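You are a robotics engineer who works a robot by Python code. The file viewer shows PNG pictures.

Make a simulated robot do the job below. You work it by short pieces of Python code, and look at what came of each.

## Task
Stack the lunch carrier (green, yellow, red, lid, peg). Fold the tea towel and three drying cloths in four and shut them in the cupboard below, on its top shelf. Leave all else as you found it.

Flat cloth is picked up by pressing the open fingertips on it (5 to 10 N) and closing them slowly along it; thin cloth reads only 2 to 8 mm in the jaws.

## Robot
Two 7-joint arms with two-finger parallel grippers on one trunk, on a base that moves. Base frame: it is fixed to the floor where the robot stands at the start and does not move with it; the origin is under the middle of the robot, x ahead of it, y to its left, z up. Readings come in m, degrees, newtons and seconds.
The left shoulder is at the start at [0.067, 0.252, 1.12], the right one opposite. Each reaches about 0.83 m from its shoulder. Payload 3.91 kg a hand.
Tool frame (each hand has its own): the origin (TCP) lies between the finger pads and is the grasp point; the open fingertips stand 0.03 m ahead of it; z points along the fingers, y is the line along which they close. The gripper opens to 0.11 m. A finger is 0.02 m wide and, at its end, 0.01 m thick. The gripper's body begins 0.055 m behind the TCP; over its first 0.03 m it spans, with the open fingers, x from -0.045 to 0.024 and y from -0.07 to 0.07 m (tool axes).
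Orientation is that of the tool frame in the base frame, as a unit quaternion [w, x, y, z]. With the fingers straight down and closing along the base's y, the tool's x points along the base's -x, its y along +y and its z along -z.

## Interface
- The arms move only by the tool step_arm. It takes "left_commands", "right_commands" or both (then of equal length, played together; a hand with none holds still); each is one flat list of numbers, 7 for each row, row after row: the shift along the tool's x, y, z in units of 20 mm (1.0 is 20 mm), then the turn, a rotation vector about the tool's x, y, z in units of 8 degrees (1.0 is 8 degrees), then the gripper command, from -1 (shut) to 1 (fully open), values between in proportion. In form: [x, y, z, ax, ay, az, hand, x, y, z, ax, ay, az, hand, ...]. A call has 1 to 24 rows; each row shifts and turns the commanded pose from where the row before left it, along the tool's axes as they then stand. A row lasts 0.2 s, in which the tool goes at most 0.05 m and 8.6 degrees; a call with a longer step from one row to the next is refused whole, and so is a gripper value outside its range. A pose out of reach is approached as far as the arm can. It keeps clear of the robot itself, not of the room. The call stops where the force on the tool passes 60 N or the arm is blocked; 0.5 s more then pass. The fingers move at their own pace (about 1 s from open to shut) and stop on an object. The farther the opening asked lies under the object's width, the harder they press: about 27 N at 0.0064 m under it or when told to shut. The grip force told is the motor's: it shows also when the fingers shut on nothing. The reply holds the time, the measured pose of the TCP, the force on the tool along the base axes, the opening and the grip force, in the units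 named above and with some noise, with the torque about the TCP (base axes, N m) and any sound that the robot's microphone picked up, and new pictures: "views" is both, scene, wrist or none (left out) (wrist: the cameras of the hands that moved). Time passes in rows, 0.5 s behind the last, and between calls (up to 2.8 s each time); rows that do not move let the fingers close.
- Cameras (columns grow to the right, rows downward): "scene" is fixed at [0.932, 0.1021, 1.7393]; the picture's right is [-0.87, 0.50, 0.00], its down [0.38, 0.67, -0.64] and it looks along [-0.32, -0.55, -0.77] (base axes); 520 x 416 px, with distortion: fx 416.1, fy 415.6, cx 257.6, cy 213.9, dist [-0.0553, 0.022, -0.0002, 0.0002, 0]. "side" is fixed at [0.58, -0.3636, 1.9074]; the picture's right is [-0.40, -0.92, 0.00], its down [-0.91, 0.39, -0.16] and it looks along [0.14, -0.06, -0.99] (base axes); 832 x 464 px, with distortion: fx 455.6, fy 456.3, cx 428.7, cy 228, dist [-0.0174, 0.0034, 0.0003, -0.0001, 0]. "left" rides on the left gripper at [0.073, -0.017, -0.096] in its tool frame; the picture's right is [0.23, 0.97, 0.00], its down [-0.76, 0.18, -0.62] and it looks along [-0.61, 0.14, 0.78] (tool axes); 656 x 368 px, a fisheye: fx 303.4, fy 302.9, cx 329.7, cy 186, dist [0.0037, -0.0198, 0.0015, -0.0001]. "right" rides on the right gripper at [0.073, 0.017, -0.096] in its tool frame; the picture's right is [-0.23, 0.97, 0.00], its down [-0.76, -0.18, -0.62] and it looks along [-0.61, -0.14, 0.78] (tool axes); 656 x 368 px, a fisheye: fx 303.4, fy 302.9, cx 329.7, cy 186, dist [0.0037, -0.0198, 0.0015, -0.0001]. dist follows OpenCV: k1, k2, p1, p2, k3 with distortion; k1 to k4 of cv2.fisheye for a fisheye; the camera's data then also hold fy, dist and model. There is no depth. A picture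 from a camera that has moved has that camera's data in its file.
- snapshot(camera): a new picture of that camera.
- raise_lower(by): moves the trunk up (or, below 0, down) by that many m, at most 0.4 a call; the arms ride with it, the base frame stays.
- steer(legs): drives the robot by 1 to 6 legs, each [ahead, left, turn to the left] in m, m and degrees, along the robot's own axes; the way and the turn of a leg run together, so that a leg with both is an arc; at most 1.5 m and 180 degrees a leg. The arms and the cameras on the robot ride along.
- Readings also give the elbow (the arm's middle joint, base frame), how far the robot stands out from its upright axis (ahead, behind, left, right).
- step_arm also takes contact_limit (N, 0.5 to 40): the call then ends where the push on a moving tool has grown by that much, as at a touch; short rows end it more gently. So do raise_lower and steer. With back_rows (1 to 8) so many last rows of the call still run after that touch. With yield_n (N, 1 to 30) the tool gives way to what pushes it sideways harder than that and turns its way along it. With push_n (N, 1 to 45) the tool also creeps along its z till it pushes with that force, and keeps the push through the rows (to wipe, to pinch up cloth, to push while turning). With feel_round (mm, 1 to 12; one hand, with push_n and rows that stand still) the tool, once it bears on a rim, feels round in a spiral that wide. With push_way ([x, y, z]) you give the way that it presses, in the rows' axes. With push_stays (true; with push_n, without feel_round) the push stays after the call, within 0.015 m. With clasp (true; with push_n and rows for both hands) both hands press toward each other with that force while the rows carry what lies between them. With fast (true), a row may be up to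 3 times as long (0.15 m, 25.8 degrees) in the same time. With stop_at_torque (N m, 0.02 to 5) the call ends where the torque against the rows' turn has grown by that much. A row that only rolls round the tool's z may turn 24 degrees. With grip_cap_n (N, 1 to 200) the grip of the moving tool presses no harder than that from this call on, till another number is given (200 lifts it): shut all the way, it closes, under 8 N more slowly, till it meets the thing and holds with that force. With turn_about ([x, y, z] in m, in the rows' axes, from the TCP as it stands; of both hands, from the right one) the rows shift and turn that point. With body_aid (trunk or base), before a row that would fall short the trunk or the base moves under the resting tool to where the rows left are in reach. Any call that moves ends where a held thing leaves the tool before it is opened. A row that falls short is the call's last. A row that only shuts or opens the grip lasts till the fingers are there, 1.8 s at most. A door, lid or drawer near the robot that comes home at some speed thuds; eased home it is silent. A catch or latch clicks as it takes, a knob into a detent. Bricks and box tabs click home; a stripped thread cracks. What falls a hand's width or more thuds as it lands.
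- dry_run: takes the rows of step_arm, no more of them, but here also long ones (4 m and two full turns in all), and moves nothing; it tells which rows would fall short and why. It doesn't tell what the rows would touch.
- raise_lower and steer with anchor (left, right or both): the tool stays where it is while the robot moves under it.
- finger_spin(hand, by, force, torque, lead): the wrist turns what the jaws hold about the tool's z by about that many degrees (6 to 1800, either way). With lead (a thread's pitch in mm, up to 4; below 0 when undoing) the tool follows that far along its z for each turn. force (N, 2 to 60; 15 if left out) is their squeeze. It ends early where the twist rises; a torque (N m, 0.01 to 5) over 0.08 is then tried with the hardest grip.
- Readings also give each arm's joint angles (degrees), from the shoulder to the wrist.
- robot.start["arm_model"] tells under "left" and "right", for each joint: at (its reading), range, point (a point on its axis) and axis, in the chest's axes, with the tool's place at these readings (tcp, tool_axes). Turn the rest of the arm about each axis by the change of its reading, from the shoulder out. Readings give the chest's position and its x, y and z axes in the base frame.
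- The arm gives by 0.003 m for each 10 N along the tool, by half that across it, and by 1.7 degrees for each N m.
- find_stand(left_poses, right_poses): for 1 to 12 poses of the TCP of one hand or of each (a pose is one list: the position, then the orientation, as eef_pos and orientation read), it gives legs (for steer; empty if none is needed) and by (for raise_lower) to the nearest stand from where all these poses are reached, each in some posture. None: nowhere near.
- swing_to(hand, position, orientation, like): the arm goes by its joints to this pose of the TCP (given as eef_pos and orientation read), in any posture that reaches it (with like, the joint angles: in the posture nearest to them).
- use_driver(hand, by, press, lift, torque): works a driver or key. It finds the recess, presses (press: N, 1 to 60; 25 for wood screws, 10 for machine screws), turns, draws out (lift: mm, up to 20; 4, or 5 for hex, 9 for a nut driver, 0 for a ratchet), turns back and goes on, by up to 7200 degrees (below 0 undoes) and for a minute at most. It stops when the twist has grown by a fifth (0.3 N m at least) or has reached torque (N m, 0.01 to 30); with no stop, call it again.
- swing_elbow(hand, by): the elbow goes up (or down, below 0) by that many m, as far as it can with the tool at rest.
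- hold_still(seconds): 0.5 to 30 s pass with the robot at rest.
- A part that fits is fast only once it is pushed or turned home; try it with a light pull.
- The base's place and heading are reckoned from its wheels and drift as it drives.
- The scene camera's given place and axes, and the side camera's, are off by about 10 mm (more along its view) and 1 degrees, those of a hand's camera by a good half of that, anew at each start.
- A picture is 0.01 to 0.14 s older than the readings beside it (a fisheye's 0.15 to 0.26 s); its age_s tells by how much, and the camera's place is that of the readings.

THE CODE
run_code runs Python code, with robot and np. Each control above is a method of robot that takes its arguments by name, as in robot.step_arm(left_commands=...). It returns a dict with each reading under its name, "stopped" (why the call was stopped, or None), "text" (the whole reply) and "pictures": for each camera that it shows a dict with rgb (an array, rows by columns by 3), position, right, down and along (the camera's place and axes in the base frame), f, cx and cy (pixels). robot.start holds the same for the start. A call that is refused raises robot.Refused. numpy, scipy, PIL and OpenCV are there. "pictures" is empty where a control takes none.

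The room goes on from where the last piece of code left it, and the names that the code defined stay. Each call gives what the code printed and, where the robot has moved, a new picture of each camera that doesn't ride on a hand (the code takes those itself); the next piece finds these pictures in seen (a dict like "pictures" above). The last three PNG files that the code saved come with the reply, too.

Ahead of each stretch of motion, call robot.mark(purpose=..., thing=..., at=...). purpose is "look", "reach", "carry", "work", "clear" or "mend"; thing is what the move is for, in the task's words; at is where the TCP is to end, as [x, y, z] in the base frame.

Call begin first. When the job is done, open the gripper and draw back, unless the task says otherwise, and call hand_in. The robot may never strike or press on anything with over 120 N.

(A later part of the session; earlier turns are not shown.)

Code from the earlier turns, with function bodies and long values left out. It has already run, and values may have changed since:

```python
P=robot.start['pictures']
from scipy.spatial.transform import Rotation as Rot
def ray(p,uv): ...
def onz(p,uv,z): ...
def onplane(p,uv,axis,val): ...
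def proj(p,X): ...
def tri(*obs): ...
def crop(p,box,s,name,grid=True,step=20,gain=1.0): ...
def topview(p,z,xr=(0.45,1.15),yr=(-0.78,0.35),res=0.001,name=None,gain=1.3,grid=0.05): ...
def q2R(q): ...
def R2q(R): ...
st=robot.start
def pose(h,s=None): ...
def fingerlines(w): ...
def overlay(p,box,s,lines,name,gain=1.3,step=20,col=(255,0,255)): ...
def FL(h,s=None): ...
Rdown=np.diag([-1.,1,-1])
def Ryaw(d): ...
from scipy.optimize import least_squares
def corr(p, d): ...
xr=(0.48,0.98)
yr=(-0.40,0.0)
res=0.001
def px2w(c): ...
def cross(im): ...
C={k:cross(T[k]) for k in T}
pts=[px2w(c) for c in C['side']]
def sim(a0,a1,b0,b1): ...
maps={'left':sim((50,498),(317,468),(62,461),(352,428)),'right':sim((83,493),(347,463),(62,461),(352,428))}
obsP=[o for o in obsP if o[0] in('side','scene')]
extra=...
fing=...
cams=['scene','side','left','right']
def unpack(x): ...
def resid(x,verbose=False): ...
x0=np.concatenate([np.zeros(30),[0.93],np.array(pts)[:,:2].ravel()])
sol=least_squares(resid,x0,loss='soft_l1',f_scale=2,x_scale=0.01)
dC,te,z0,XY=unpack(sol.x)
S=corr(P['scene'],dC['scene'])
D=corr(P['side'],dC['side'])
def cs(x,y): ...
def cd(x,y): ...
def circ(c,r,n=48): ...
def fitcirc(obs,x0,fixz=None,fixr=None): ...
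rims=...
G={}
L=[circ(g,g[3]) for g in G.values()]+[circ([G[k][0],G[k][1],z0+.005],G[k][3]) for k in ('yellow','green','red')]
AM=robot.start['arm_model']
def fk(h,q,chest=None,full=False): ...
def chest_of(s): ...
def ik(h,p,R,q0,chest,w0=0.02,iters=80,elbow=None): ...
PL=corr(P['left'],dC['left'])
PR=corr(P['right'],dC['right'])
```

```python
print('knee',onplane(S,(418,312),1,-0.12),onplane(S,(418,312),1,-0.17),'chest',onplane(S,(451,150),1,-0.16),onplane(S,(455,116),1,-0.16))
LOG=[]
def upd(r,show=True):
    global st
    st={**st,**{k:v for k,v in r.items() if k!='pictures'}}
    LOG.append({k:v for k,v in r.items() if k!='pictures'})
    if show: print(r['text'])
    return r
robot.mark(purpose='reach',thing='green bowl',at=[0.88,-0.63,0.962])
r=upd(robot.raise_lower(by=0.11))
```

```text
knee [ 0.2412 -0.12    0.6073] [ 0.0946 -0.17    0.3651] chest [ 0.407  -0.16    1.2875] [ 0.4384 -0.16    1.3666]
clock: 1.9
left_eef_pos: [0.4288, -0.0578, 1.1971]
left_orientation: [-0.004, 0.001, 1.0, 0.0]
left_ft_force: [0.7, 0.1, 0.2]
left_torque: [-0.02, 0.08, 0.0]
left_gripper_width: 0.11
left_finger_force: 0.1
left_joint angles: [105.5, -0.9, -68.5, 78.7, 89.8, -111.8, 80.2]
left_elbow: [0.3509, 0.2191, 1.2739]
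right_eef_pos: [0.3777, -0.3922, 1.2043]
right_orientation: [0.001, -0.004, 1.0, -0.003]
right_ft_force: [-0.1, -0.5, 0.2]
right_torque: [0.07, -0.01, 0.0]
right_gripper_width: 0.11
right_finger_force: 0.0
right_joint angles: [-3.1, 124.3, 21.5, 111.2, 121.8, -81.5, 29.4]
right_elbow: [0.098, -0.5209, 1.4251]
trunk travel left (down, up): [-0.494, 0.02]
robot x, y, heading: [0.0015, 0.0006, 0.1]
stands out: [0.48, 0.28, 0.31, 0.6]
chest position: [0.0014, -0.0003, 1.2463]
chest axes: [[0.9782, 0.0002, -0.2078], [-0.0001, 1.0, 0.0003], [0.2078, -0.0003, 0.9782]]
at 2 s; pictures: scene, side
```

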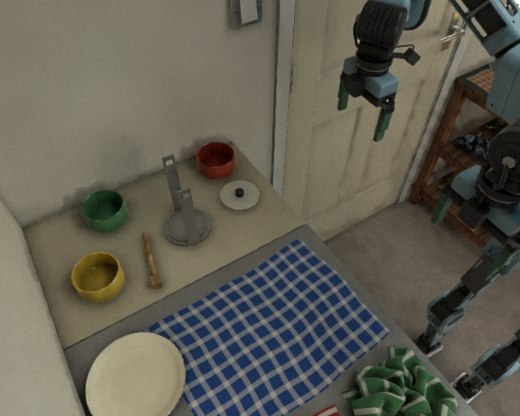

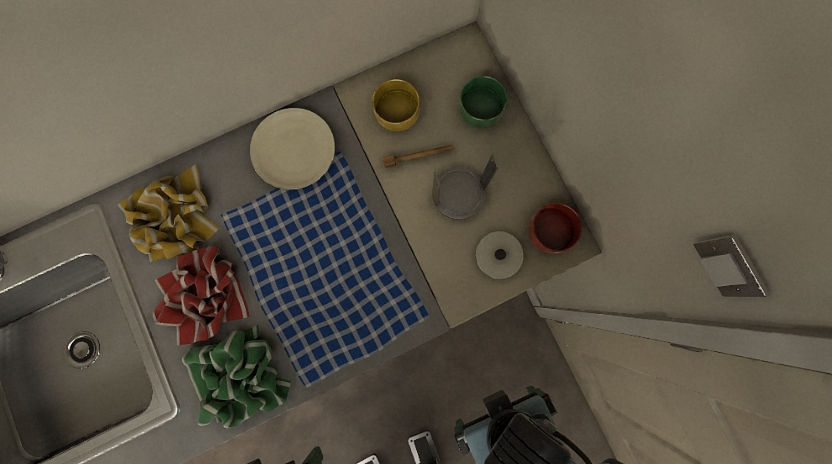

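```python
def RT(yaw,tilt=0,roll=0):
    # yaw about base z from the default; tilt: fingers lean toward the tool's -x (ahead at yaw 0); roll about tool x
    return Ryaw(yaw)@Rdown@Rot.from_euler('y',-tilt,degrees=True).as_matrix()@Rot.from_euler('x',roll,degrees=True).as_matrix()
print(RT(0,30))
def chest_at(b,s=None):
    s=s or st
    cp,cR=chest_of(s); x,y,hd=s['robot x, y, heading']
    R=Ryaw(b[2]-hd); return R@(cp-[x,y,0])+[b[0],b[1],0],R@cR
def rimgrip(c,yaw,z,r=0.0495):
    return np.array([c[0],c[1],z])+r*RT(yaw)[:,1]
F=np.array([0.7575,-0.5225])
seq=[('g above',rimgrip(G['green'],45,1.16),RT(45)),('g',rimgrip(G['green'],45,0.962),RT(45)),('g up',rimgrip(G['green'],45,1.16)+[-.02,.01,0],RT(45)),
('F above',rimgrip(F,84,1.17),RT(84)),('F',rimgrip(F,84,0.966),RT(84)),('F above',rimgrip(F,84,1.15),RT(84)),
('y above',rimgrip(G['yellow'],84,1.1),RT(84)),('y',rimgrip(G['yellow'],84,0.962),RT(84)),('F above',rimgrip(F,84,1.17),RT(84)),
('r above',rimgrip(G['red'],40,1.05),RT(40)),('r',rimgrip(G['red'],40,0.962),RT(40)),('F above',rimgrip(F,84,1.17),RT(84)),('lid',np.array([.5965,-.546,.948]),RT(60)),('peg',np.array([.885,-.40,.94]),RT(81)),('peg in',np.array([.78,-.30,1.1]),RT(84))]
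def wall_y(x): return -0.7565+0.037*(x-0.51)
def segd(a,b,p):
    t=np.clip((p-a)@(b-a)/((b-a)@(b-a)),0,1); return np.linalg.norm(a+t*(b-a)-p)
UP=[np.array([0.752,-0.579,1.1]),np.array([0.763,-0.468,1.1])]
def simseq(h,seq,q0,ch,n=6,w0=0.02):
    q=np.array(q0,float); p0,R0=fk(h,q,ch)
    for name,p,R in seq:
        rv=Rot.from_matrix(R@R0.T).as_rotvec()
        for t in np.linspace(0,1,n+1)[1:]:
            q,ep,er,pts=ik(h,p0+(p-p0)*t,Rot.from_rotvec(rv*t).as_matrix()@R0,q,ch,w0=w0,iters=25)
        p0,R0=p,R
        print('%-8s'%name,np.round(q).astype(int),'err %.3f %.1f'%(ep,er),'elbow',pts[3].round(3),'wall %.3f'%(pts[3][1]-wall_y(pts[3][0])),'fore-up %.3f'%min(segd(pts[3],pts[5],u) for u in UP))
    return q
for b in [(0.33,-0.06,2.2),(0.31,-0.08,10)]:
    for q0 in (st['right_joint angles'],[125,45,100,90,-110,-85,-60]):
        print(b,q0); simseq('right',seq,q0,chest_at(b))
```

```text
[[-0.866  0.     0.5  ]
 [ 0.     1.     0.   ]
 [-0.5    0.    -0.866]]
(0.33, -0.06, 2.2) [-3.1, 124.3, 21.5, 111.2, 121.8, -81.5, 29.4]
g above  [-48 134  39  42 124 -88 -57] err 0.000 0.0 elbow [ 0.591 -0.529  1.345] wall 0.224 fore-up 0.247
g        [-65 137  24  44 143 -63 -62] err 0.000 0.0 elbow [ 0.619 -0.519  1.271] wall 0.233 fore-up 0.102
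g up     [-38 134  24  54 132 -81 -54] err 0.000 0.0 elbow [ 0.567 -0.536  1.376] wall 0.218 fore-up 0.259
F above  [  4 112  12 109 112 -87 -60] err 0.000 0.0 elbow [ 0.416 -0.617  1.365] wall 0.143 fore-up 0.270
F        [-26 109  11 111  95 -58 -55] err 0.000 0.0 elbow [ 0.464 -0.621  1.314] wall 0.138 fore-up 0.093
F above  [  3 111  11 110 110 -85 -59] err 0.000 0.0 elbow [ 0.418 -0.619  1.359] wall 0.140 fore-up 0.251
y above  [-54 147  39  49 130 -78 -80] err 0.000 0.0 elbow [ 0.638 -0.469  1.336] wall 0.282 fore-up 0.215
y        [-66 147  35  51 132 -62 -80] err 0.007 0.8 elbow [ 0.652 -0.468  1.279] wall 0.283 fore-up 0.119
F above  [  5 112  12 109 112 -86 -60] err 0.000 0.0 elbow [ 0.416 -0.616  1.368] wall 0.144 fore-up 0.270
r above  [ 46 122 -59 117 107 -61 -40] err 0.000 0.0 elbow [ 0.294 -0.609  1.38 ] wall 0.155 fore-up 0.239
r        [ 43 114 -67 115  97 -51 -35] err 0.000 0.0 elbow [ 0.324 -0.629  1.342] wall 0.134 fore-up 0.200
F above  [  85   81  -49  109   95 -113  -54] err 0.000 0.0 elbow [ 0.45  -0.633  1.238] wall 0.125 fore-up 0.255
lid      [ 60 103 -76 125  82 -63 -33] err 0.000 0.0 elbow [ 0.34  -0.644  1.279] wall 0.119 fore-up 0.163
peg      [ 77  45 -69  75  73 -89 -53] err 0.000 0.0 elbow [ 0.601 -0.521  1.146] wall 0.232 fore-up 0.040
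peg in   [  90   49  -66  108   87 -106  -25] err 0.000 0.0 elbow [ 0.602 -0.538  1.205] wall 0.215 fore-up 0.167
(0.33, -0.06, 2.2) [125, 45, 100, 90, -110, -85, -60]
g above  [ 121   13  109   42 -120  -89  -94] err 0.000 0.0 elbow [ 0.666 -0.402  1.338] wall 0.348 fore-up 0.243
g        [ 102   13  113   44 -107  -74  -97] err 0.000 0.0 elbow [ 0.681 -0.401  1.229] wall 0.349 fore-up 0.099
g up     [ 120    6  101   54 -112  -90 -102] err 0.000 0.0 elbow [ 0.674 -0.367  1.338] wall 0.384 fore-up 0.243
F above  [ 133  -19  103  109 -117  -79 -165] err 0.000 0.0 elbow [ 0.636 -0.22   1.404] wall 0.531 fore-up 0.270
F        [ 126   -6  132  111 -104  -47 -172] err 0.000 0.0 elbow [ 0.671 -0.289  1.36 ] wall 0.462 fore-up 0.092
F above  [ 143  -15  117  110 -125  -67 -160] err 0.000 0.0 elbow [ 0.615 -0.243  1.445] wall 0.510 fore-up 0.251
y above  [ 118   -4  118   49 -120  -81 -121] err 0.000 0.0 elbow [ 0.683 -0.305  1.321] wall 0.445 fore-up 0.226
y        [ 103   -3  117   46 -110  -72 -122] err 0.000 0.0 elbow [ 0.693 -0.309  1.237] wall 0.440 fore-up 0.133
F above  [ 136  -18  106  109 -120  -77 -164] err 0.000 0.0 elbow [ 0.63  -0.224  1.417] wall 0.528 fore-up 0.270
r above  [ 127    8  105  117 -105  -63 -155] err 0.000 0.0 elbow [ 0.661 -0.374  1.371] wall 0.377 fore-up 0.234
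r        [ 119   13  116  115  -94  -56 -160] err 0.000 0.0 elbow [ 0.672 -0.4    1.32 ] wall 0.351 fore-up 0.184
F above  [ 138  -18  108  109 -121  -75 -163] err 0.000 0.0 elbow [ 0.626 -0.227  1.424] wall 0.525 fore-up 0.270
lid      [ 143   20  140  125 -107  -19 -171] err 0.000 0.0 elbow [ 0.608 -0.437  1.426] wall 0.316 fore-up 0.163
peg      [ 117  -12  139   75 -122  -53 -123] err 0.000 0.0 elbow [ 0.681 -0.247  1.304] wall 0.503 fore-up 0.140
peg in   [ 148  -23  147  103 -130  -60 -127] err 0.039 4.6 elbow [ 0.591 -0.189  1.448] wall 0.565 fore-up 0.228
(0.31, -0.08, 10) [-3.1, 124.3, 21.5, 111.2, 121.8, -81.5, 29.4]
g above  [-37 124  31  52 121 -86 -51] err 0.000 0.0 elbow [ 0.583 -0.56   1.354] wall 0.194 fore-up 0.252
g        [-61 123  33  54 125 -63 -52] err 0.000 0.0 elbow [ 0.609 -0.56   1.274] wall 0.193 fore-up 0.103
g up     [-30 120  29  62 117 -86 -46] err 0.000 0.0 elbow [ 0.559 -0.578  1.358] wall 0.177 fore-up 0.253
F above  [  13   87   23  113   97 -113  -50] err 0.000 0.0 elbow [ 0.457 -0.649  1.238] wall 0.109 fore-up 0.254
F        [ -5  71  15 115  72 -96 -56] err 0.000 0.0 elbow [ 0.425 -0.638  1.135] wall 0.122 fore-up 0.093
F above  [   0   86   33  114   95 -111  -51] err 0.000 0.0 elbow [ 0.453 -0.65   1.229] wall 0.109 fore-up 0.240
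y above  [-49 136  38  57 125 -77 -74] err 0.000 0.0 elbow [ 0.641 -0.498  1.342] wall 0.253 fore-up 0.218
y        [-66 137  40  55 124 -63 -74] err 0.000 0.0 elbow [ 0.661 -0.492  1.274] wall 0.259 fore-up 0.120
F above  [  10   87   25  113   97 -112  -50] err 0.000 0.0 elbow [ 0.457 -0.649  1.239] wall 0.109 fore-up 0.254
r above  [ -43   52   75  121   78 -112  -36] err 0.000 0.0 elbow [ 0.28  -0.627  1.13 ] wall 0.139 fore-up 0.239
r        [-44  48  61 119  70 -98 -39] err 0.000 0.0 elbow [ 0.262 -0.616  1.118] wall 0.150 fore-up 0.200
F above  [ -33   89   67  113   98 -110  -51] err 0.000 0.0 elbow [ 0.453 -0.65   1.249] wall 0.109 fore-up 0.257
lid      [-45  57  50 129  69 -92 -38] err 0.000 0.0 elbow [ 0.301 -0.635  1.138] wall 0.129 fore-up 0.163
peg      [-59 135  36  80 114 -55 -51] err 0.000 0.0 elbow [ 0.649 -0.506  1.298] wall 0.246 fore-up 0.102
peg in   [-32 133  38 111 114 -67 -29] err 0.000 0.0 elbow [ 0.594 -0.521  1.398] wall 0.232 fore-up 0.246
(0.31, -0.08, 10) [125, 45, 100, 90, -110, -85, -60]
g above  [ 124   15  106   52 -120  -87  -98] err 0.000 0.0 elbow [ 0.682 -0.386  1.352] wall 0.364 fore-up 0.251
g        [ 104   16  114   54 -106  -72 -102] err 0.000 0.0 elbow [ 0.701 -0.387  1.24 ] wall 0.362 fore-up 0.105
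g up     [ 122    9  100   62 -113  -88 -105] err 0.000 0.0 elbow [ 0.688 -0.356  1.348] wall 0.394 fore-up 0.249
F above  [ 135  -15  101  113 -119  -77 -166] err 0.000 0.0 elbow [ 0.639 -0.222  1.415] wall 0.530 fore-up 0.270
F        [ 132    4  134  115 -108  -39 -172] err 0.000 0.0 elbow [ 0.672 -0.319  1.39 ] wall 0.432 fore-up 0.092
F above  [ 147  -10  116  114 -129  -62 -158] err 0.000 0.0 elbow [ 0.609 -0.255  1.468] wall 0.498 fore-up 0.251
y above  [ 121    0  119   57 -122  -78 -123] err 0.000 0.0 elbow [ 0.692 -0.297  1.338] wall 0.453 fore-up 0.234
y        [ 106    1  119   55 -111  -69 -125] err 0.000 0.0 elbow [ 0.706 -0.299  1.252] wall 0.450 fore-up 0.142
F above  [ 139  -14  105  113 -122  -73 -163] err 0.000 0.0 elbow [ 0.629 -0.228  1.433] wall 0.524 fore-up 0.270
r above  [ 131   14  103  121 -106  -59 -158] err 0.000 0.0 elbow [ 0.666 -0.386  1.39 ] wall 0.365 fore-up 0.235
r        [ 124   21  116  119  -94  -51 -164] err 0.000 0.0 elbow [ 0.677 -0.42   1.343] wall 0.330 fore-up 0.186
F above  [ 141  -13  107  113 -124  -71 -162] err 0.000 0.0 elbow [ 0.624 -0.232  1.442] wall 0.520 fore-up 0.270
lid      [ 153   32  136  129 -110   -9 -171] err 0.000 0.0 elbow [ 0.591 -0.484  1.44 ] wall 0.270 fore-up 0.163
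peg      [ 119   -7  140   80 -123  -50 -124] err 0.000 0.0 elbow [ 0.69  -0.251  1.317] wall 0.499 fore-up 0.140
peg in   [ 150  -23  147  109 -130  -55 -124] err 0.016 1.9 elbow [ 0.577 -0.174  1.459] wall 0.580 fore-up 0.243
at 2 s; pictures: none, as the robot has not moved
```

```python
robot.mark(purpose='reach',thing='green bowl',at=[0.886,-0.618,0.962])
r=upd(robot.steer(legs=[[0.315,-0.09,7]]))
```

```text
clock: 8.5
left_eef_pos: [0.7278, -0.0753, 1.1994]
left_orientation: [-0.001, -0.056, 0.998, -0.001]
left_ft_force: [0.1, -0.3, -0.7]
left_torque: [0.03, 0.01, 0.01]
left_gripper_width: 0.11
left_finger_force: 0.0
left_joint angles: [105.8, -0.9, -68.5, 78.8, 89.8, -111.8, 80.3]
left_elbow: [0.6199, 0.1908, 1.2751]
right_eef_pos: [0.7152, -0.413, 1.2064]
right_orientation: [0.004, -0.06, 0.998, -0.002]
right_ft_force: [0.1, -0.2, 0.0]
right_torque: [0.02, 0.01, 0.0]
right_gripper_width: 0.11
right_finger_force: 0.1
right_joint angles: [-2.7, 124.2, 21.5, 111.3, 121.8, -81.6, 29.5]
right_elbow: [0.4521, -0.5728, 1.4251]
trunk travel left (down, up): [-0.495, 0.02]
robot x, y, heading: [0.2976, -0.0679, 6.7]
stands out: [0.47, 0.28, 0.32, 0.6]
chest position: [0.2969, -0.0669, 1.2463]
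chest axes: [[0.972, 0.1118, -0.2069], [-0.1142, 0.9935, 0.0], [0.2055, 0.0236, 0.9784]]
stops so far: 1
stopped in leg 1: the robot was blocked (the scanner: something stands in the base's way); the commanded pose is now the measured one
at 9 s; pictures: scene, side
```

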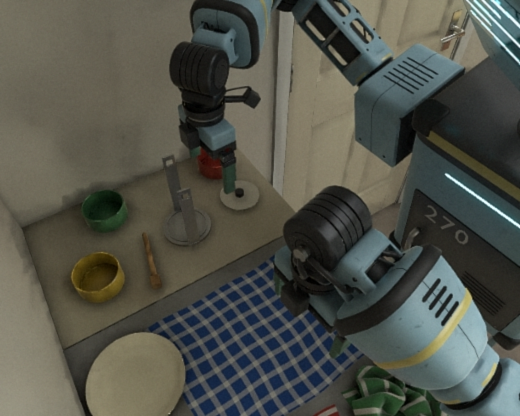

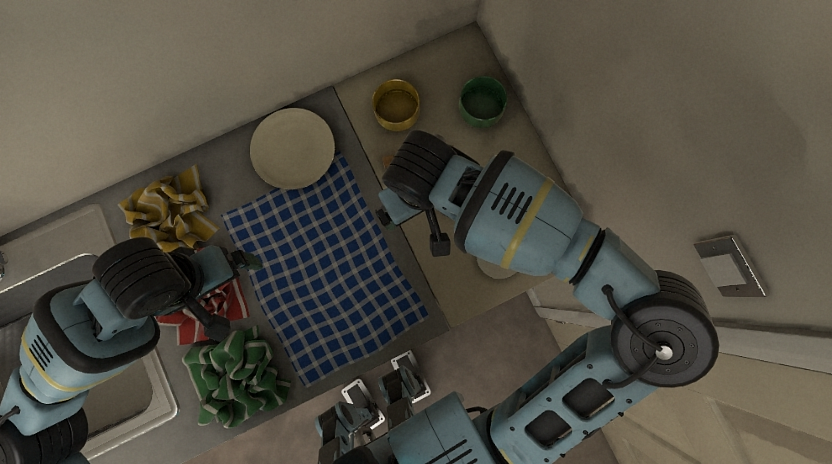

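```python
dC0={k:v.copy() for k,v in dC.items()}
TW={'t':np.zeros(3),'a':0.0}   # told -> world
def t2w(p): return Ryaw(TW['a'])@np.array(p,float)+TW['t']
def w2t(p): return Ryaw(-TW['a'])@(np.array(p,float)-TW['t'])
def cam(p,k):
    q=corr(p,dC[k])
    if k in('left','right'):
        q['position']=t2w(q['position'])
        for a in('right','down','along'): q[a]=Ryaw(TW['a'])@q[a]
    q['raw']=p
    return q
def snap(k):
    r=robot.snapshot(camera=k); return cam(r['pictures'][k],k)
pl,pr=snap('left'),snap('right')
TP=np.array([[*v,z0+0.002] for v in XY[:len(C['side'])]])
def model():
    L=[circ(g,g[3]) for g in G.values()]
    L+=[np.array(v) for v in ([(0.7655,-0.5786,1.1),(0.7385,-0.5788,1.1)],[(0.7777,-0.4694,1.1),(0.749,-0.466,1.1)])]
    return L
overlay(pl,(60,0,600,300),3,[t[None] for t in TP],'a.png',gain=1.1,col=(255,0,0))
overlay(pr,(60,0,600,300),3,[t[None] for t in TP]+model(),'b.png',gain=1.3,col=(255,0,0));
```

```text
at 9 s; pictures: a.png, b.png
```

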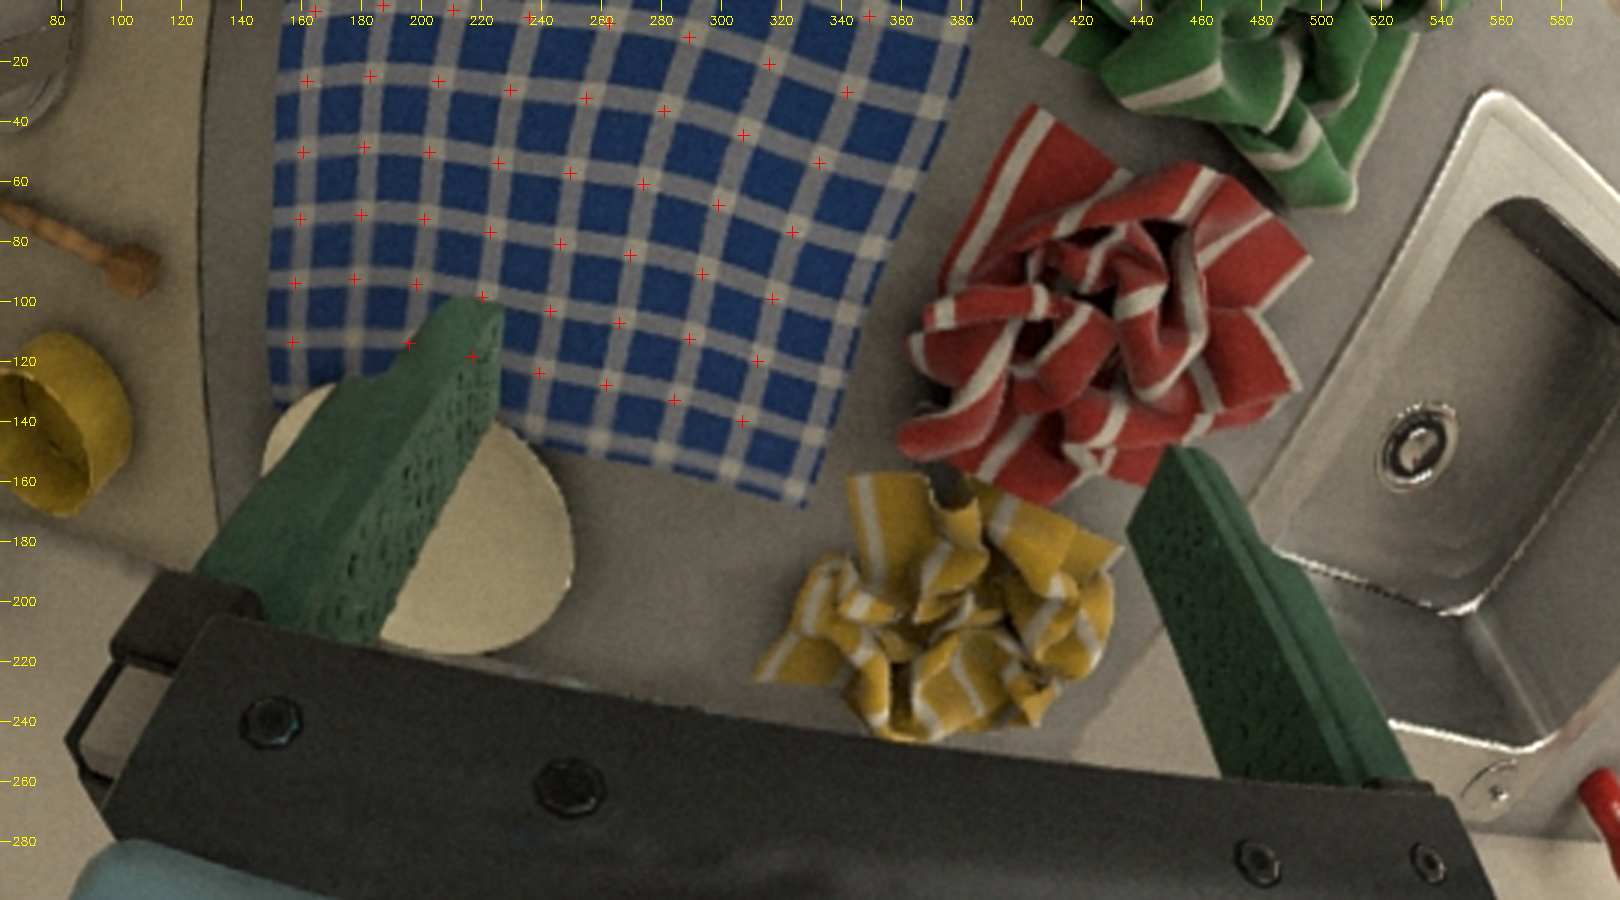

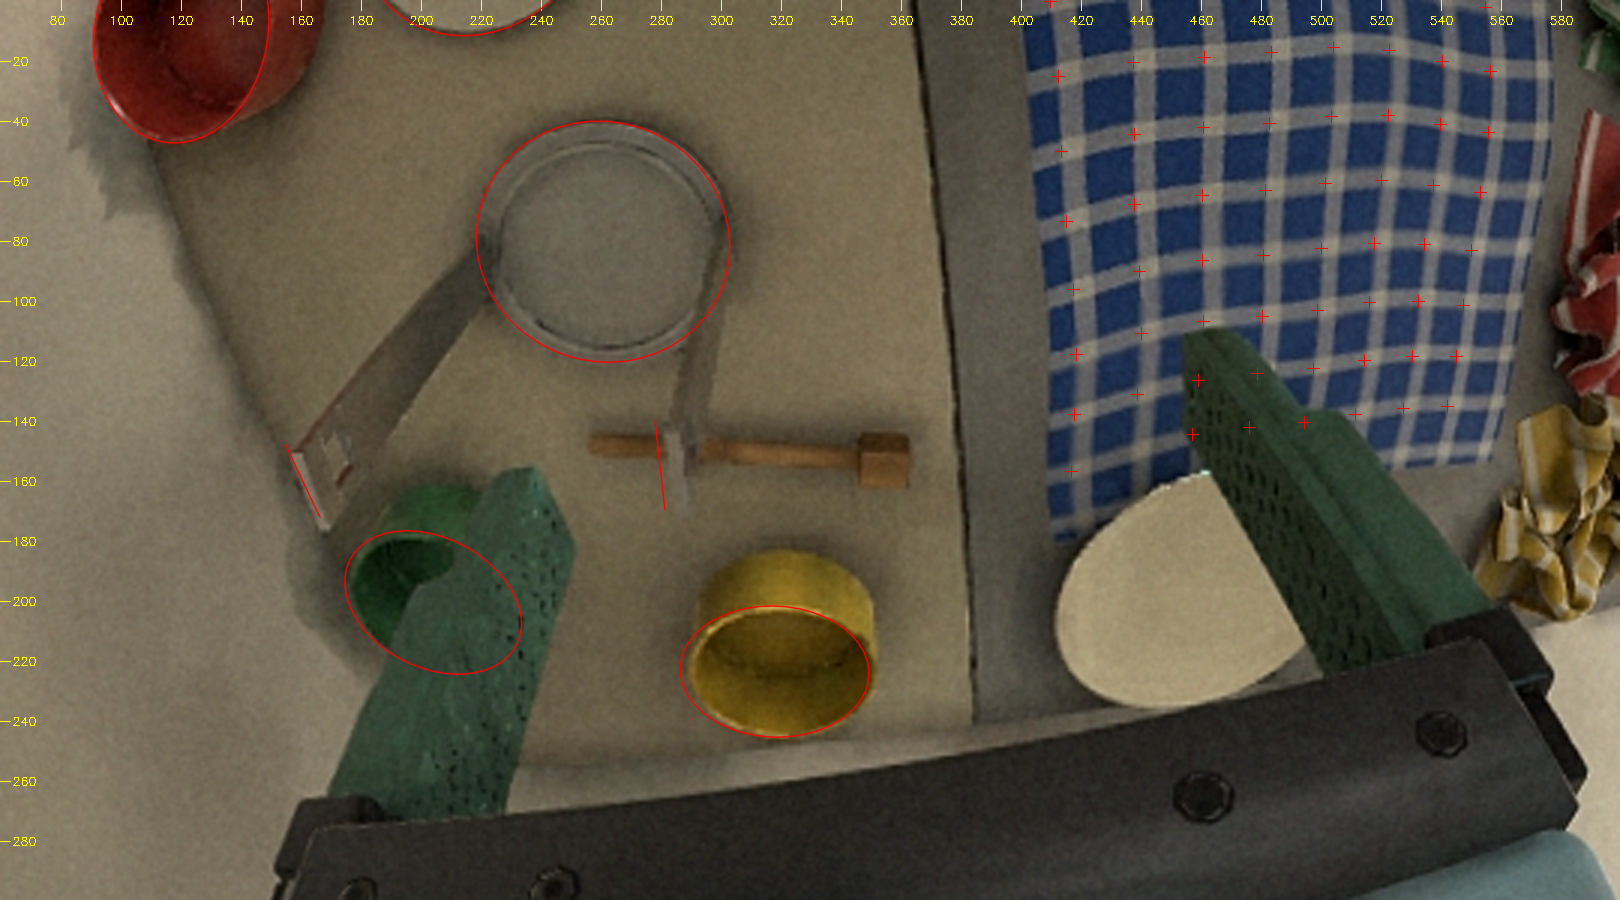

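```python
def towel_obs(p,tol=8):
    im=topview(p,z0+.002,xr,yr,res,None,1.0,0)
    out=[]
    for c in cross(im):
        w=px2w(c); w[2]=z0+.002
        d=np.linalg.norm(TP[:,:2]-w[:2],axis=1); i=d.argmin()
        uv=proj(p,w)
        if d[i]<tol/1000 and 3<uv[0]<652 and 3<uv[1]<364: out.append((i,uv))
    return out
VIEWS=[dict(k=k,raw=P[k],stand=0,obs=[(i,u) for kk,i,u in obsP if kk==k]) for k in cams]
for k,p in (('left',pl),('right',pr)):
    VIEWS.append(dict(k=k,raw=p['raw'],stand=1,obs=towel_obs(p))); print(len(VIEWS[-1]['obs']))
crop(pr,(140,120,380,200),6,'a.png',gain=1.7,step=10);crop(pr,(200,20,330,140),8,'b.png',gain=1.7,step=10);
crop(pr,(140,130,200,190),16,'c.png',gain=1.7,step=5);
```

```text
37
47
at 9 s; pictures: a.png, b.png, c.png
```

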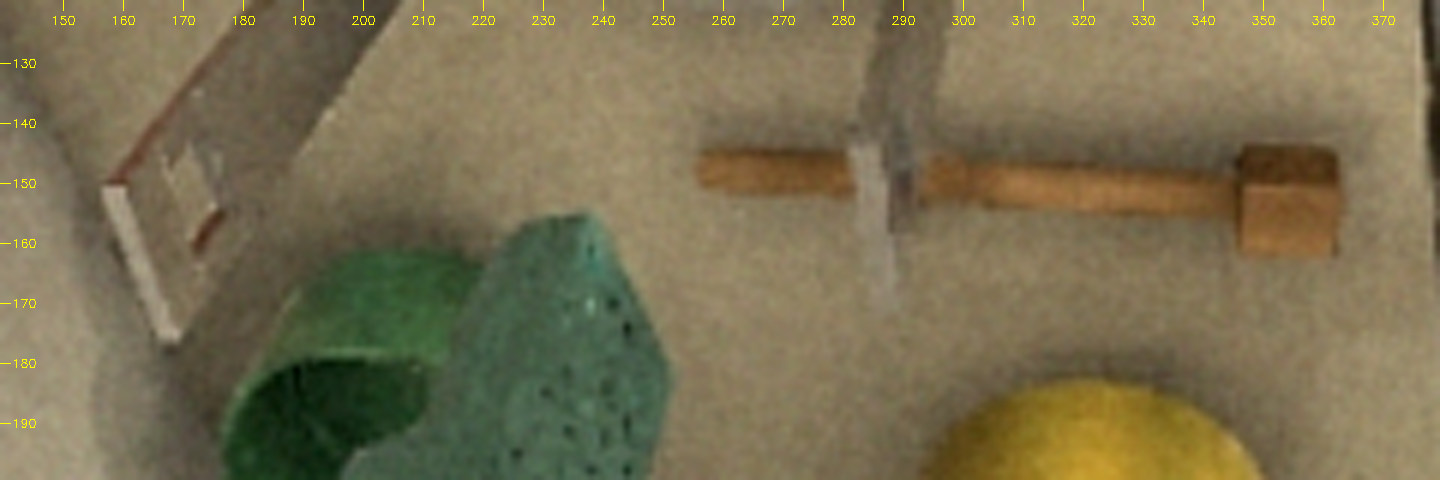

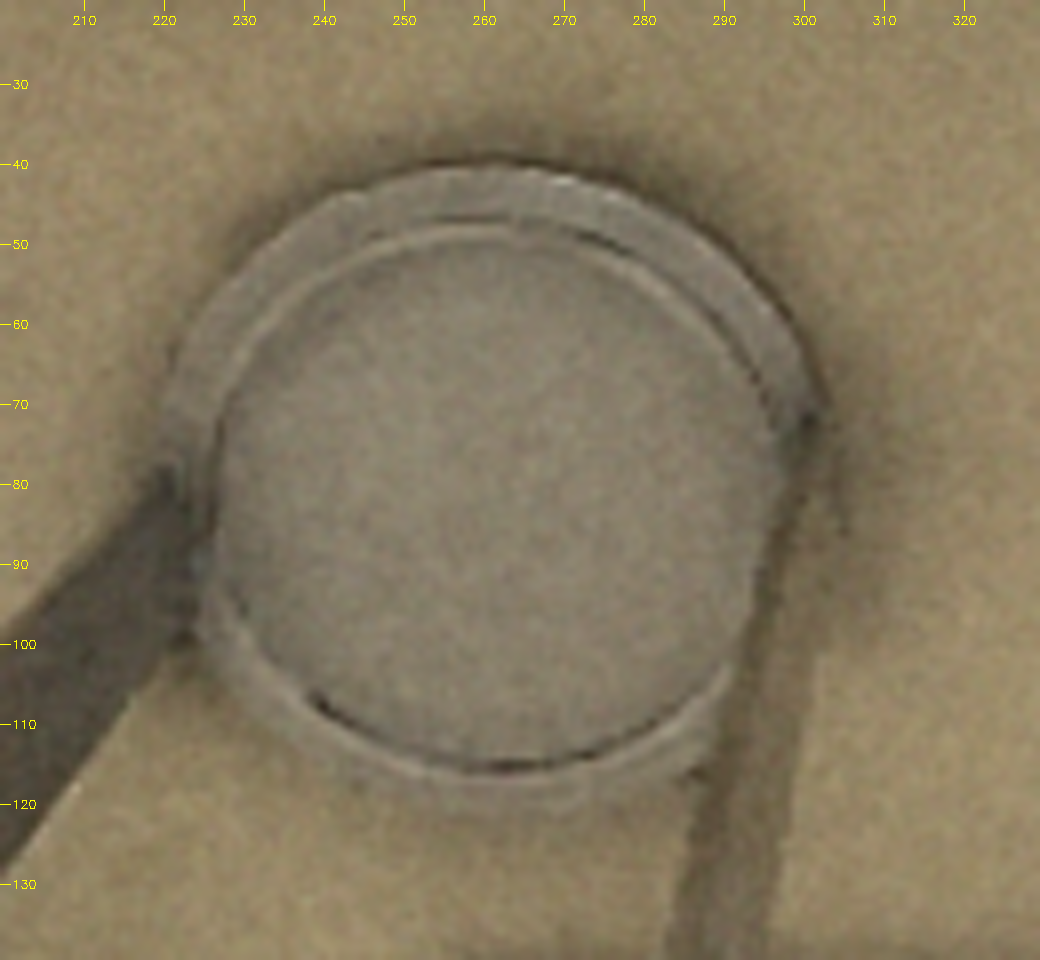

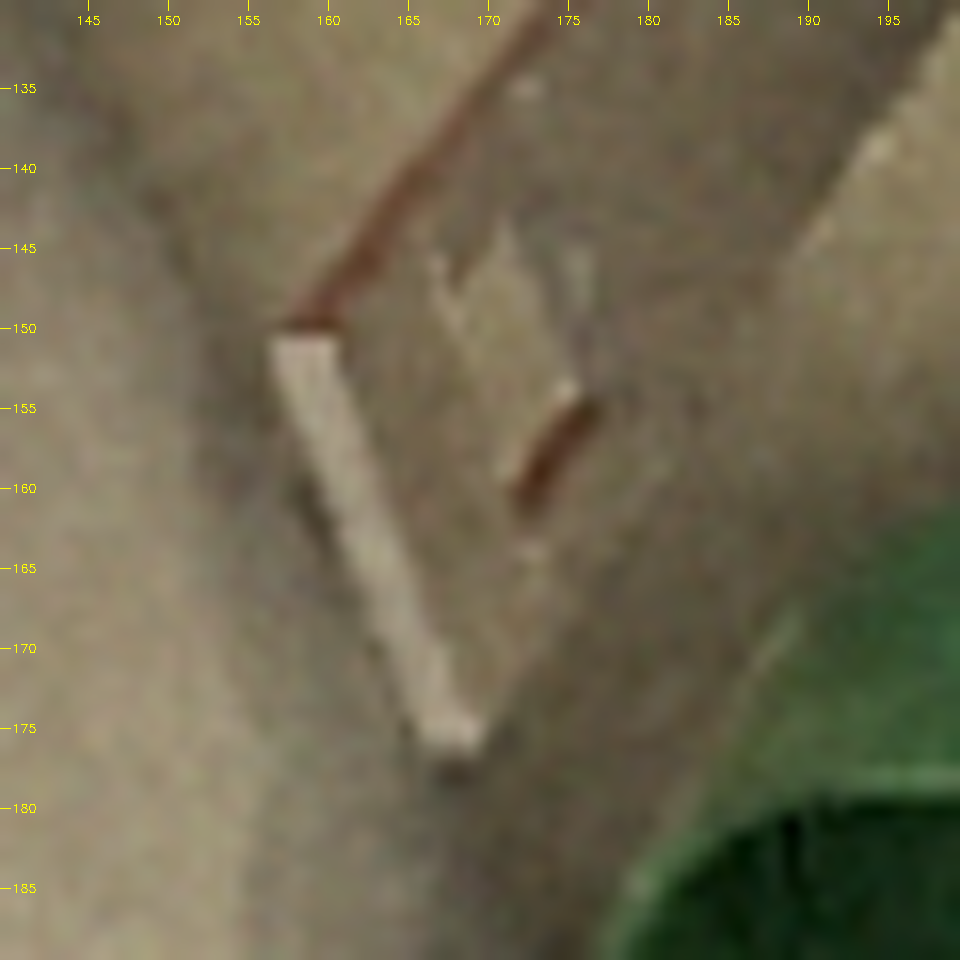

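```python
NP=len(pts); NT=len(C['side'])
def frame_pts(f):
    cx,cy,a,hs,hw,zt=f; e=np.array([np.sin(a),np.cos(a),0]); n=np.array([np.cos(a),-np.sin(a),0]); c=np.array([cx,cy,zt])
    return np.array([c-hs*e+hw*n,c-hs*e-hw*n,c+hs*e+hw*n,c+hs*e-hw*n])
VIEWS[0]['up']=[cs(614,170),cs(682,148),cs(702,372),cs(779,349)]
VIEWS[1]['up']=[cd(661,473),cd(692,540),cd(375,558),cd(398,637)]
VIEWS[5]['up']=[(168,176.5),(158.5,150.5),(287,170.5),(283.5,143)]
VIEWS[0]['disc']=[cs(*v) for v in [(619,600),(680,500),(870,495),(908,565),(860,657),(750,687)]]
VIEWS[1]['disc']=[cd(*v) for v in rims['base'][1]]
VIEWS[5]['disc']=[(261,40.5),(219.5,70),(303,72),(263,122),(235,47),(290,51)]
def unpack2(x):
    d={k:x[6*i:6*i+6] for i,k in enumerate(cams)}
    nv=len(VIEWS); te=x[24:24+6*nv].reshape(-1,6); o=24+6*nv
    return d,te,x[o:o+3],x[o+3],x[o+4:o+10],x[o+10:o+12],x[o+12:].reshape(-1,2)
def viewcam(v,d,te,dr):
    q=corr(v['raw'],d[v['k']])
    if v['k'] in('left','right'):
        Rz=Rot.from_rotvec(te[3:]).as_matrix(); q['position']=q['position']+te[:3]
        if v['stand']==1:
            b=np.array([0.2976,-0.0679,0]); Rd=Ryaw(np.degrees(dr[2])); q['position']=Rd@(q['position']-b)+b+[dr[0],dr[1],0]; Rz=Rd@Rz
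        for a in('right','down','along'): q[a]=Rz@q[a]
    return q
s0=robot.start
def resid2(x,verbose=False):
    d,te,dr,z0,f,disc,XY=unpack2(x); r=[]
    for j,v in enumerate(VIEWS):
        q=viewcam(v,d,te[j],dr)
        if v['obs']:
            X=np.array([[*XY[i],z0+(0.002 if i<NT else 0)] for i,_ in v['obs']])
            e=(proj(q,X)-np.array([u for _,u in v['obs']]))/0.4; r+=list(e.ravel())
            if verbose: print(j,v['k'],len(X),np.sqrt((e**2).mean()),te[j][:3],np.degrees(te[j][3:]))
        if 'up' in v:
            e=(proj(q,frame_pts(f))-np.array(v['up']))/0.6; r+=list(e.ravel())
            if verbose: print('  up',e.ravel())
        if 'disc' in v:
            Q=onz(q,np.array(v['disc']),disc[0]); e=(np.hypot(Q[:,0]-f[0],Q[:,1]-f[1])-disc[1])/0.001; r+=list(e)
            if verbose: print('  disc',e)
        r+=list(te[j]/([0.002]*3+[0.004]*3))
    for k,h,xt,uv,s in fing:
        p,R=pose(h,s0); j=cams.index(h)
        if k==h: e=(proj(corr(P[k],d[k]),p+R@np.array(xt))-uv)/s
        else: e=(proj(corr(P[k],d[k]),p+te[j][:3]+R@np.array(xt))-uv)/s
        r+=list(e)
    for k in cams:
        sc=(0.008,0.008,0.012,.012,.012,.012) if k in('scene','side') else (.004,.004,.005,.007,.007,.007)
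        r+=list(d[k]/sc)
    r+=list(dr/[0.004,0.004,0.006])
    return np.array(r)
x0=np.concatenate([np.concatenate([dC[k] for k in cams]),np.zeros(6*len(VIEWS)),[0,0,0],[z0],[.7575,-.5225,.1,.056,.014,1.1],[.911,.059],XY.ravel()])
sol2=least_squares(resid2,x0,loss='soft_l1',f_scale=2,x_scale=0.01)
resid2(sol2.x,True); d2,te2,dr,z2,fr,disc,XY2=unpack2(sol2.x)
print('drift',dr[:2],np.degrees(dr[2]),'z',z2,'frame',fr,np.degrees(fr[2]),disc)
for k in d2: print(k,d2[k][:3],np.degrees(d2[k][3:]))
```

```text
0 scene 84 0.25240335251340656 [-0. -0. -0.] [-0.  0.  0.]
  up [-0.3166 -0.1237  0.544   0.0067  0.8024  0.0388  0.4787 -0.449 ]
  disc [ 0.4429 -2.5186 -0.3776  0.2011  0.8517 -2.7759]
1 side 91 0.22183387568564153 [ 0. -0. -0.] [ 0. -0.  0.]
  up [ 0.8966 -0.8152 -1.0499 -0.1597 -0.1026  1.8167  0.2393 -1.2092]
  disc [-0.2453  0.3307  1.7244 -1.2274  0.8789  0.1063]
2 left 13 0.43398441793573855 [ 0.0001 -0.      0.0032] [-0.2208  0.0374  0.1254]
3 right 10 0.6707042428128381 [ 0.0004 -0.0001 -0.0007] [ 0.0691  0.1642 -0.046 ]
4 left 37 0.14675110387386628 [0.0005 0.0003 0.0015] [ 0.1032 -0.132   0.0612]
5 right 47 0.19415869501249747 [-0.0006 -0.0008 -0.0034] [ 0.1792 -0.1397 -0.0635]
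  up [ 0.1227 -1.2082 -0.201   0.0678  0.2347  1.3047 -0.345  -0.56  ]
  disc [-0.876   0.8342 -0.8189  1.1668  1.0784 -0.2789]
drift [-0.0003 -0.0018] -0.1696837061130644 z 0.9082507500166929 frame [ 0.7567 -0.5209  0.093   0.0556  0.0136  1.1018] 5.32903714346344 [0.916  0.0593]
scene [0.0172 0.0082 0.0055] [-0.1279  0.0192  0.2933]
side [-0.0004 -0.0009  0.0049] [-0.7746  0.4504  0.1907]
left [-0.0032  0.0026  0.001 ] [-0.1493 -0.4192 -0.2871]
right [-0.0075  0.0003 -0.003 ] [-0.0611 -0.0257  0.4923]
at 9 s; pictures: none, as the robot has not moved
```

```python
dC={k:v.copy() for k,v in d2.items()}; z0=z2
b=np.array([0.2976,-0.0679,0]); TW['a']=float(np.degrees(dr[2])); TW['t']=b+[dr[0],dr[1],0]-Ryaw(TW['a'])@b
S=cam(P['scene'],'scene');D=cam(P['side'],'side'); pr=viewcam(VIEWS[5],dC,te2[5],dr)
TP=np.array([[*v,z0+0.002] for v in XY2[:NT]])
for k,(a,b_) in rims.items():
    G[k],e=fitcirc([(S,[cs(*v) for v in a]),(D,[cd(*v) for v in b_])],G[k]); print(k,G[k],e)
OFF={'left':np.array([0.0005,0.0003,0.002]),'right':np.array([-0.0003,-0.0006,-0.002])}  # true = told + OFF
def wpose(h,s=None):
    p,R=pose(h,s); return t2w(p)+OFF[h],Ryaw(TW['a'])@R
def cam(p,k):
    q=corr(p,dC[k])
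    if k in('left','right'):
        q['position']=t2w(q['position'])+OFF[k]
        for a in('right','down','along'): q[a]=Ryaw(TW['a'])@q[a]
    q['raw']=p
    return q
CMD={}; GR={'left':1.0,'right':1.0}
def sync(h=None):
    for k in ([h] if h else ['left','right']): CMD[k]=pose(k)
sync()
def gw(w): return float(np.clip(w/0.055-1,-1,1))
def W(p=None,R=None,w=None,v=None,n=None): return dict(p=p,R=R,w=w,v=v,n=n)
def plan(paths,v=0.2,smooth=True,rot=7.6):
    # paths: {hand:[W,...]} equal length; world poses -> told poses per row
    n=len(next(iter(paths.values()))); cur={h:(CMD[h][0].copy(),CMD[h][1].copy(),GR[h]) for h in paths}
    out={h:[cur[h]] for h in paths}
    for i in range(n):
        tg={};N=1
        for h in paths:
            w=paths[h][i]; p0,R0,g0=cur[h]
            p=p0 if w['p'] is None else w2t(np.array(w['p'],float)-OFF[h]); R=R0 if w['R'] is None else Ryaw(-TW['a'])@w['R']
            g=g0 if w['w'] is None else gw(w['w']); tg[h]=(p,R,g)
            ang=np.degrees(Rot.from_matrix(R0.T@R).magnitude())
            N=max(N,int(np.ceil(np.linalg.norm(p-p0)/((w['v'] or v)*0.2)-1e-6)),int(np.ceil(ang/rot-1e-6)),w['n'] or 1)
        for h in paths:
            p0,R0,g0=cur[h]; p,R,g=tg[h]; rv=Rot.from_matrix(R0.T@R).as_rotvec()
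            for k in range(1,N+1):
                t=k/N; out[h].append((p0+(p-p0)*t,R0@Rot.from_rotvec(rv*t).as_matrix(),g0+(g-g0)*t))
            cur[h]=tg[h]
    if smooth:
        for h in out:
            L=[out[h][0]]*2+out[h][1:]+[out[h][-1]]*2; o=[out[h][0]]
            for k in range(1,len(L)-1):
                ws=[.2,.6,.2]; t=L[k-1:k+2]
                o.append((sum(w*a[0] for w,a in zip(ws,t)),Rot.from_matrix([a[1] for a in t]).mean(ws).as_matrix(),t[1][2]))
            out[h]=o
    return out
def torows(L):
    rows=[]
    for (p0,R0,_),(p1,R1,g) in zip(L[:-1],L[1:]):
        rows.append(list(R0.T@(p1-p0)/0.02)+list(np.degrees(Rot.from_matrix(R0.T@R1).as_rotvec())/8)+[float(np.clip(g,-1,1))])
    return np.array(rows,float)
def brief(r,hs):
    for h in hs:
        p,R=wpose(h)
        print(h,'pos',p.round(4),'z',R[:,2].round(2),'y',R[:,1].round(2),'w',st[h+'_gripper_width'],'gf',st[h+'_finger_force'],'F',st[h+'_ft_force'],'T',st[h+'_torque'],'q',np.round(st[h+'_joint angles']).astype(int),'elbow',st[h+'_elbow'])
    known=('clock','left_','right_','trunk travel','robot x','stands out','chest ')
    for l in r['text'].split('\n'):
        if not l.startswith(known) or 'mean' in l: print('  >',l)
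def run(out,quiet=False,**kw):
    rows={h:torows(out[h]) for h in out}; n=len(next(iter(rows.values())))
    nch=int(np.ceil(n/24)); cuts=[int(round(n*i/nch)) for i in range(nch+1)]
    for a,b in zip(cuts[:-1],cuts[1:]):
        r=robot.step_arm(**{h+'_commands':[float(x) for x in rows[h][a:b].ravel()] for h in rows},**kw); upd(r,False)
        for h in out:
            CMD[h]=(out[h][b][0],out[h][b][1]); GR[h]=out[h][b][2]
            if r['stopped'] or kw.get('push_n') or kw.get('yield_n') or np.linalg.norm(pose(h)[0]-CMD[h][0])>0.012: sync(h)
        if r['stopped']: break
    if not quiet or r['stopped']: brief(r,list(out))
    return r
def dry(out):
    rows={h:torows(out[h]) for h in out}; n=len(next(iter(rows.values())))
    idx=np.unique(np.round(np.linspace(0,n,min(n,24)+1)).astype(int))
    r=robot.dry_run(**{h+'_commands':[float(x) for x in torows([out[h][i] for i in idx]).ravel()] for h in out})
    print(n,'rows; dry:',r['text']); return r
def go(v=0.2,smooth=True,check=True,**kw):
    paths={h:kw.pop(h) for h in('left','right') if h in kw}
    out=plan(paths,v,smooth)
    if check:
        rows={h:torows(out[h]) for h in out}; n=len(next(iter(rows.values())))
        idx=np.unique(np.round(np.linspace(0,n,min(n,24)+1)).astype(int))
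        t=robot.dry_run(**{h+'_commands':[float(x) for x in torows([out[h][i] for i in idx]).ravel()] for h in out})['text']
        if 'would fall short' in t: raise RuntimeError(t)
    return run(out,**kw)
def grip(n=1,**kw):
    ws={h:kw.pop(h) for h in('left','right') if h in kw}
    return run(plan({h:[W(w=ws[h],n=n)] for h in ws},smooth=False),**kw)
def mark(purpose,thing,at): robot.mark(purpose=purpose,thing=thing,at=[round(float(x),4) for x in w2t(at)])
F=fr[:2].copy(); YF=90-np.degrees(fr[2])
gp=rimgrip(G['green'],48,0.965)
print(gp,YF)
dry(plan({'right':[W([0.81,-0.53,1.19],RT(30),0.07),W(gp+[-.005,.003,.13],RT(48),0.045),W(gp)]}))
simseq('right',[('a',np.array([0.81,-0.53,1.19]),RT(30)),('b',gp+[0,0,.13],RT(48)),('c',gp,RT(48))],st['right_joint angles'],chest_of(st));
```

```text
yellow [ 0.9904 -0.4718  0.9597  0.0516] 0.5610733956404116
green [ 0.9201 -0.6502  0.9603  0.0517] 0.7377287671899977
red [ 0.5995 -0.6734  0.9618  0.0507] 0.7073996794992388
lid [ 0.5961 -0.5455  0.9182  0.0522] 0.5557705924833206
base [ 0.7563 -0.5206  0.9147  0.0592] 0.8516400966268205
[ 0.8833 -0.617   0.965 ] 84.67096285653656
14 rows; dry: every row is in reach
a        [-21 123  27  80 119 -85 -18] err 0.000 0.0 elbow [ 0.504 -0.569  1.39 ] wall 0.188 fore-up 0.285
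b        [-53 130  37  42 126 -81 -60] err 0.000 0.0 elbow [ 0.588 -0.532  1.316] wall 0.222 fore-up 0.198
c        [-66 137  16  39 153 -64 -68] err 0.000 0.0 elbow [ 0.618 -0.506  1.268] wall 0.247 fore-up 0.102
at 9 s; pictures: scene, side
```

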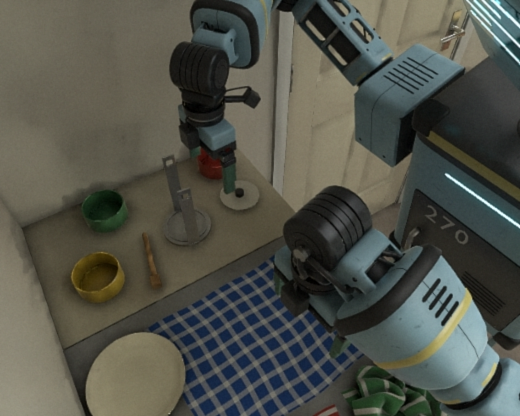

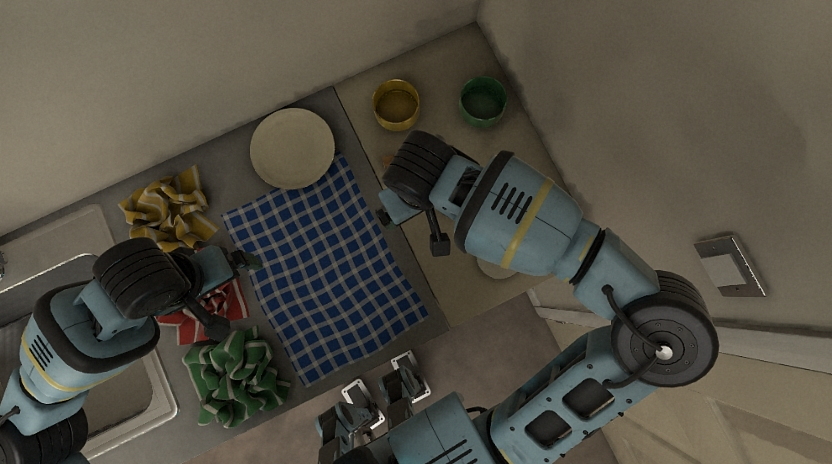

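```python
mark('reach','green bowl',gp)
r=go(right=[W([0.81,-0.53,1.19],RT(30),0.07),W(gp+[-.005,.003,.15],RT(48),0.045),W(gp+[0,0,.055],v=0.15)])
pr=snap('right')
overlay(pr,(100,0,560,280),3,model(),'a.png',gain=1.4,col=(255,0,0));
```

```text
right pos [ 0.8836 -0.6169  1.0201] z [-0.    0.01 -1.  ] y [-0.74  0.67  0.01] w 0.0452 gf 0.0 F [0.2, -0.4, 0.1] T [0.05, 0.03, 0.0] q [-62 130  38  42 128 -73 -60] elbow [0.5979, -0.53, 1.283]
  > right joints allow a turn about the tool's z of: [240.0, -110.0]
  > stops so far: 1
at 12 s; pictures: scene, side, a.png
```

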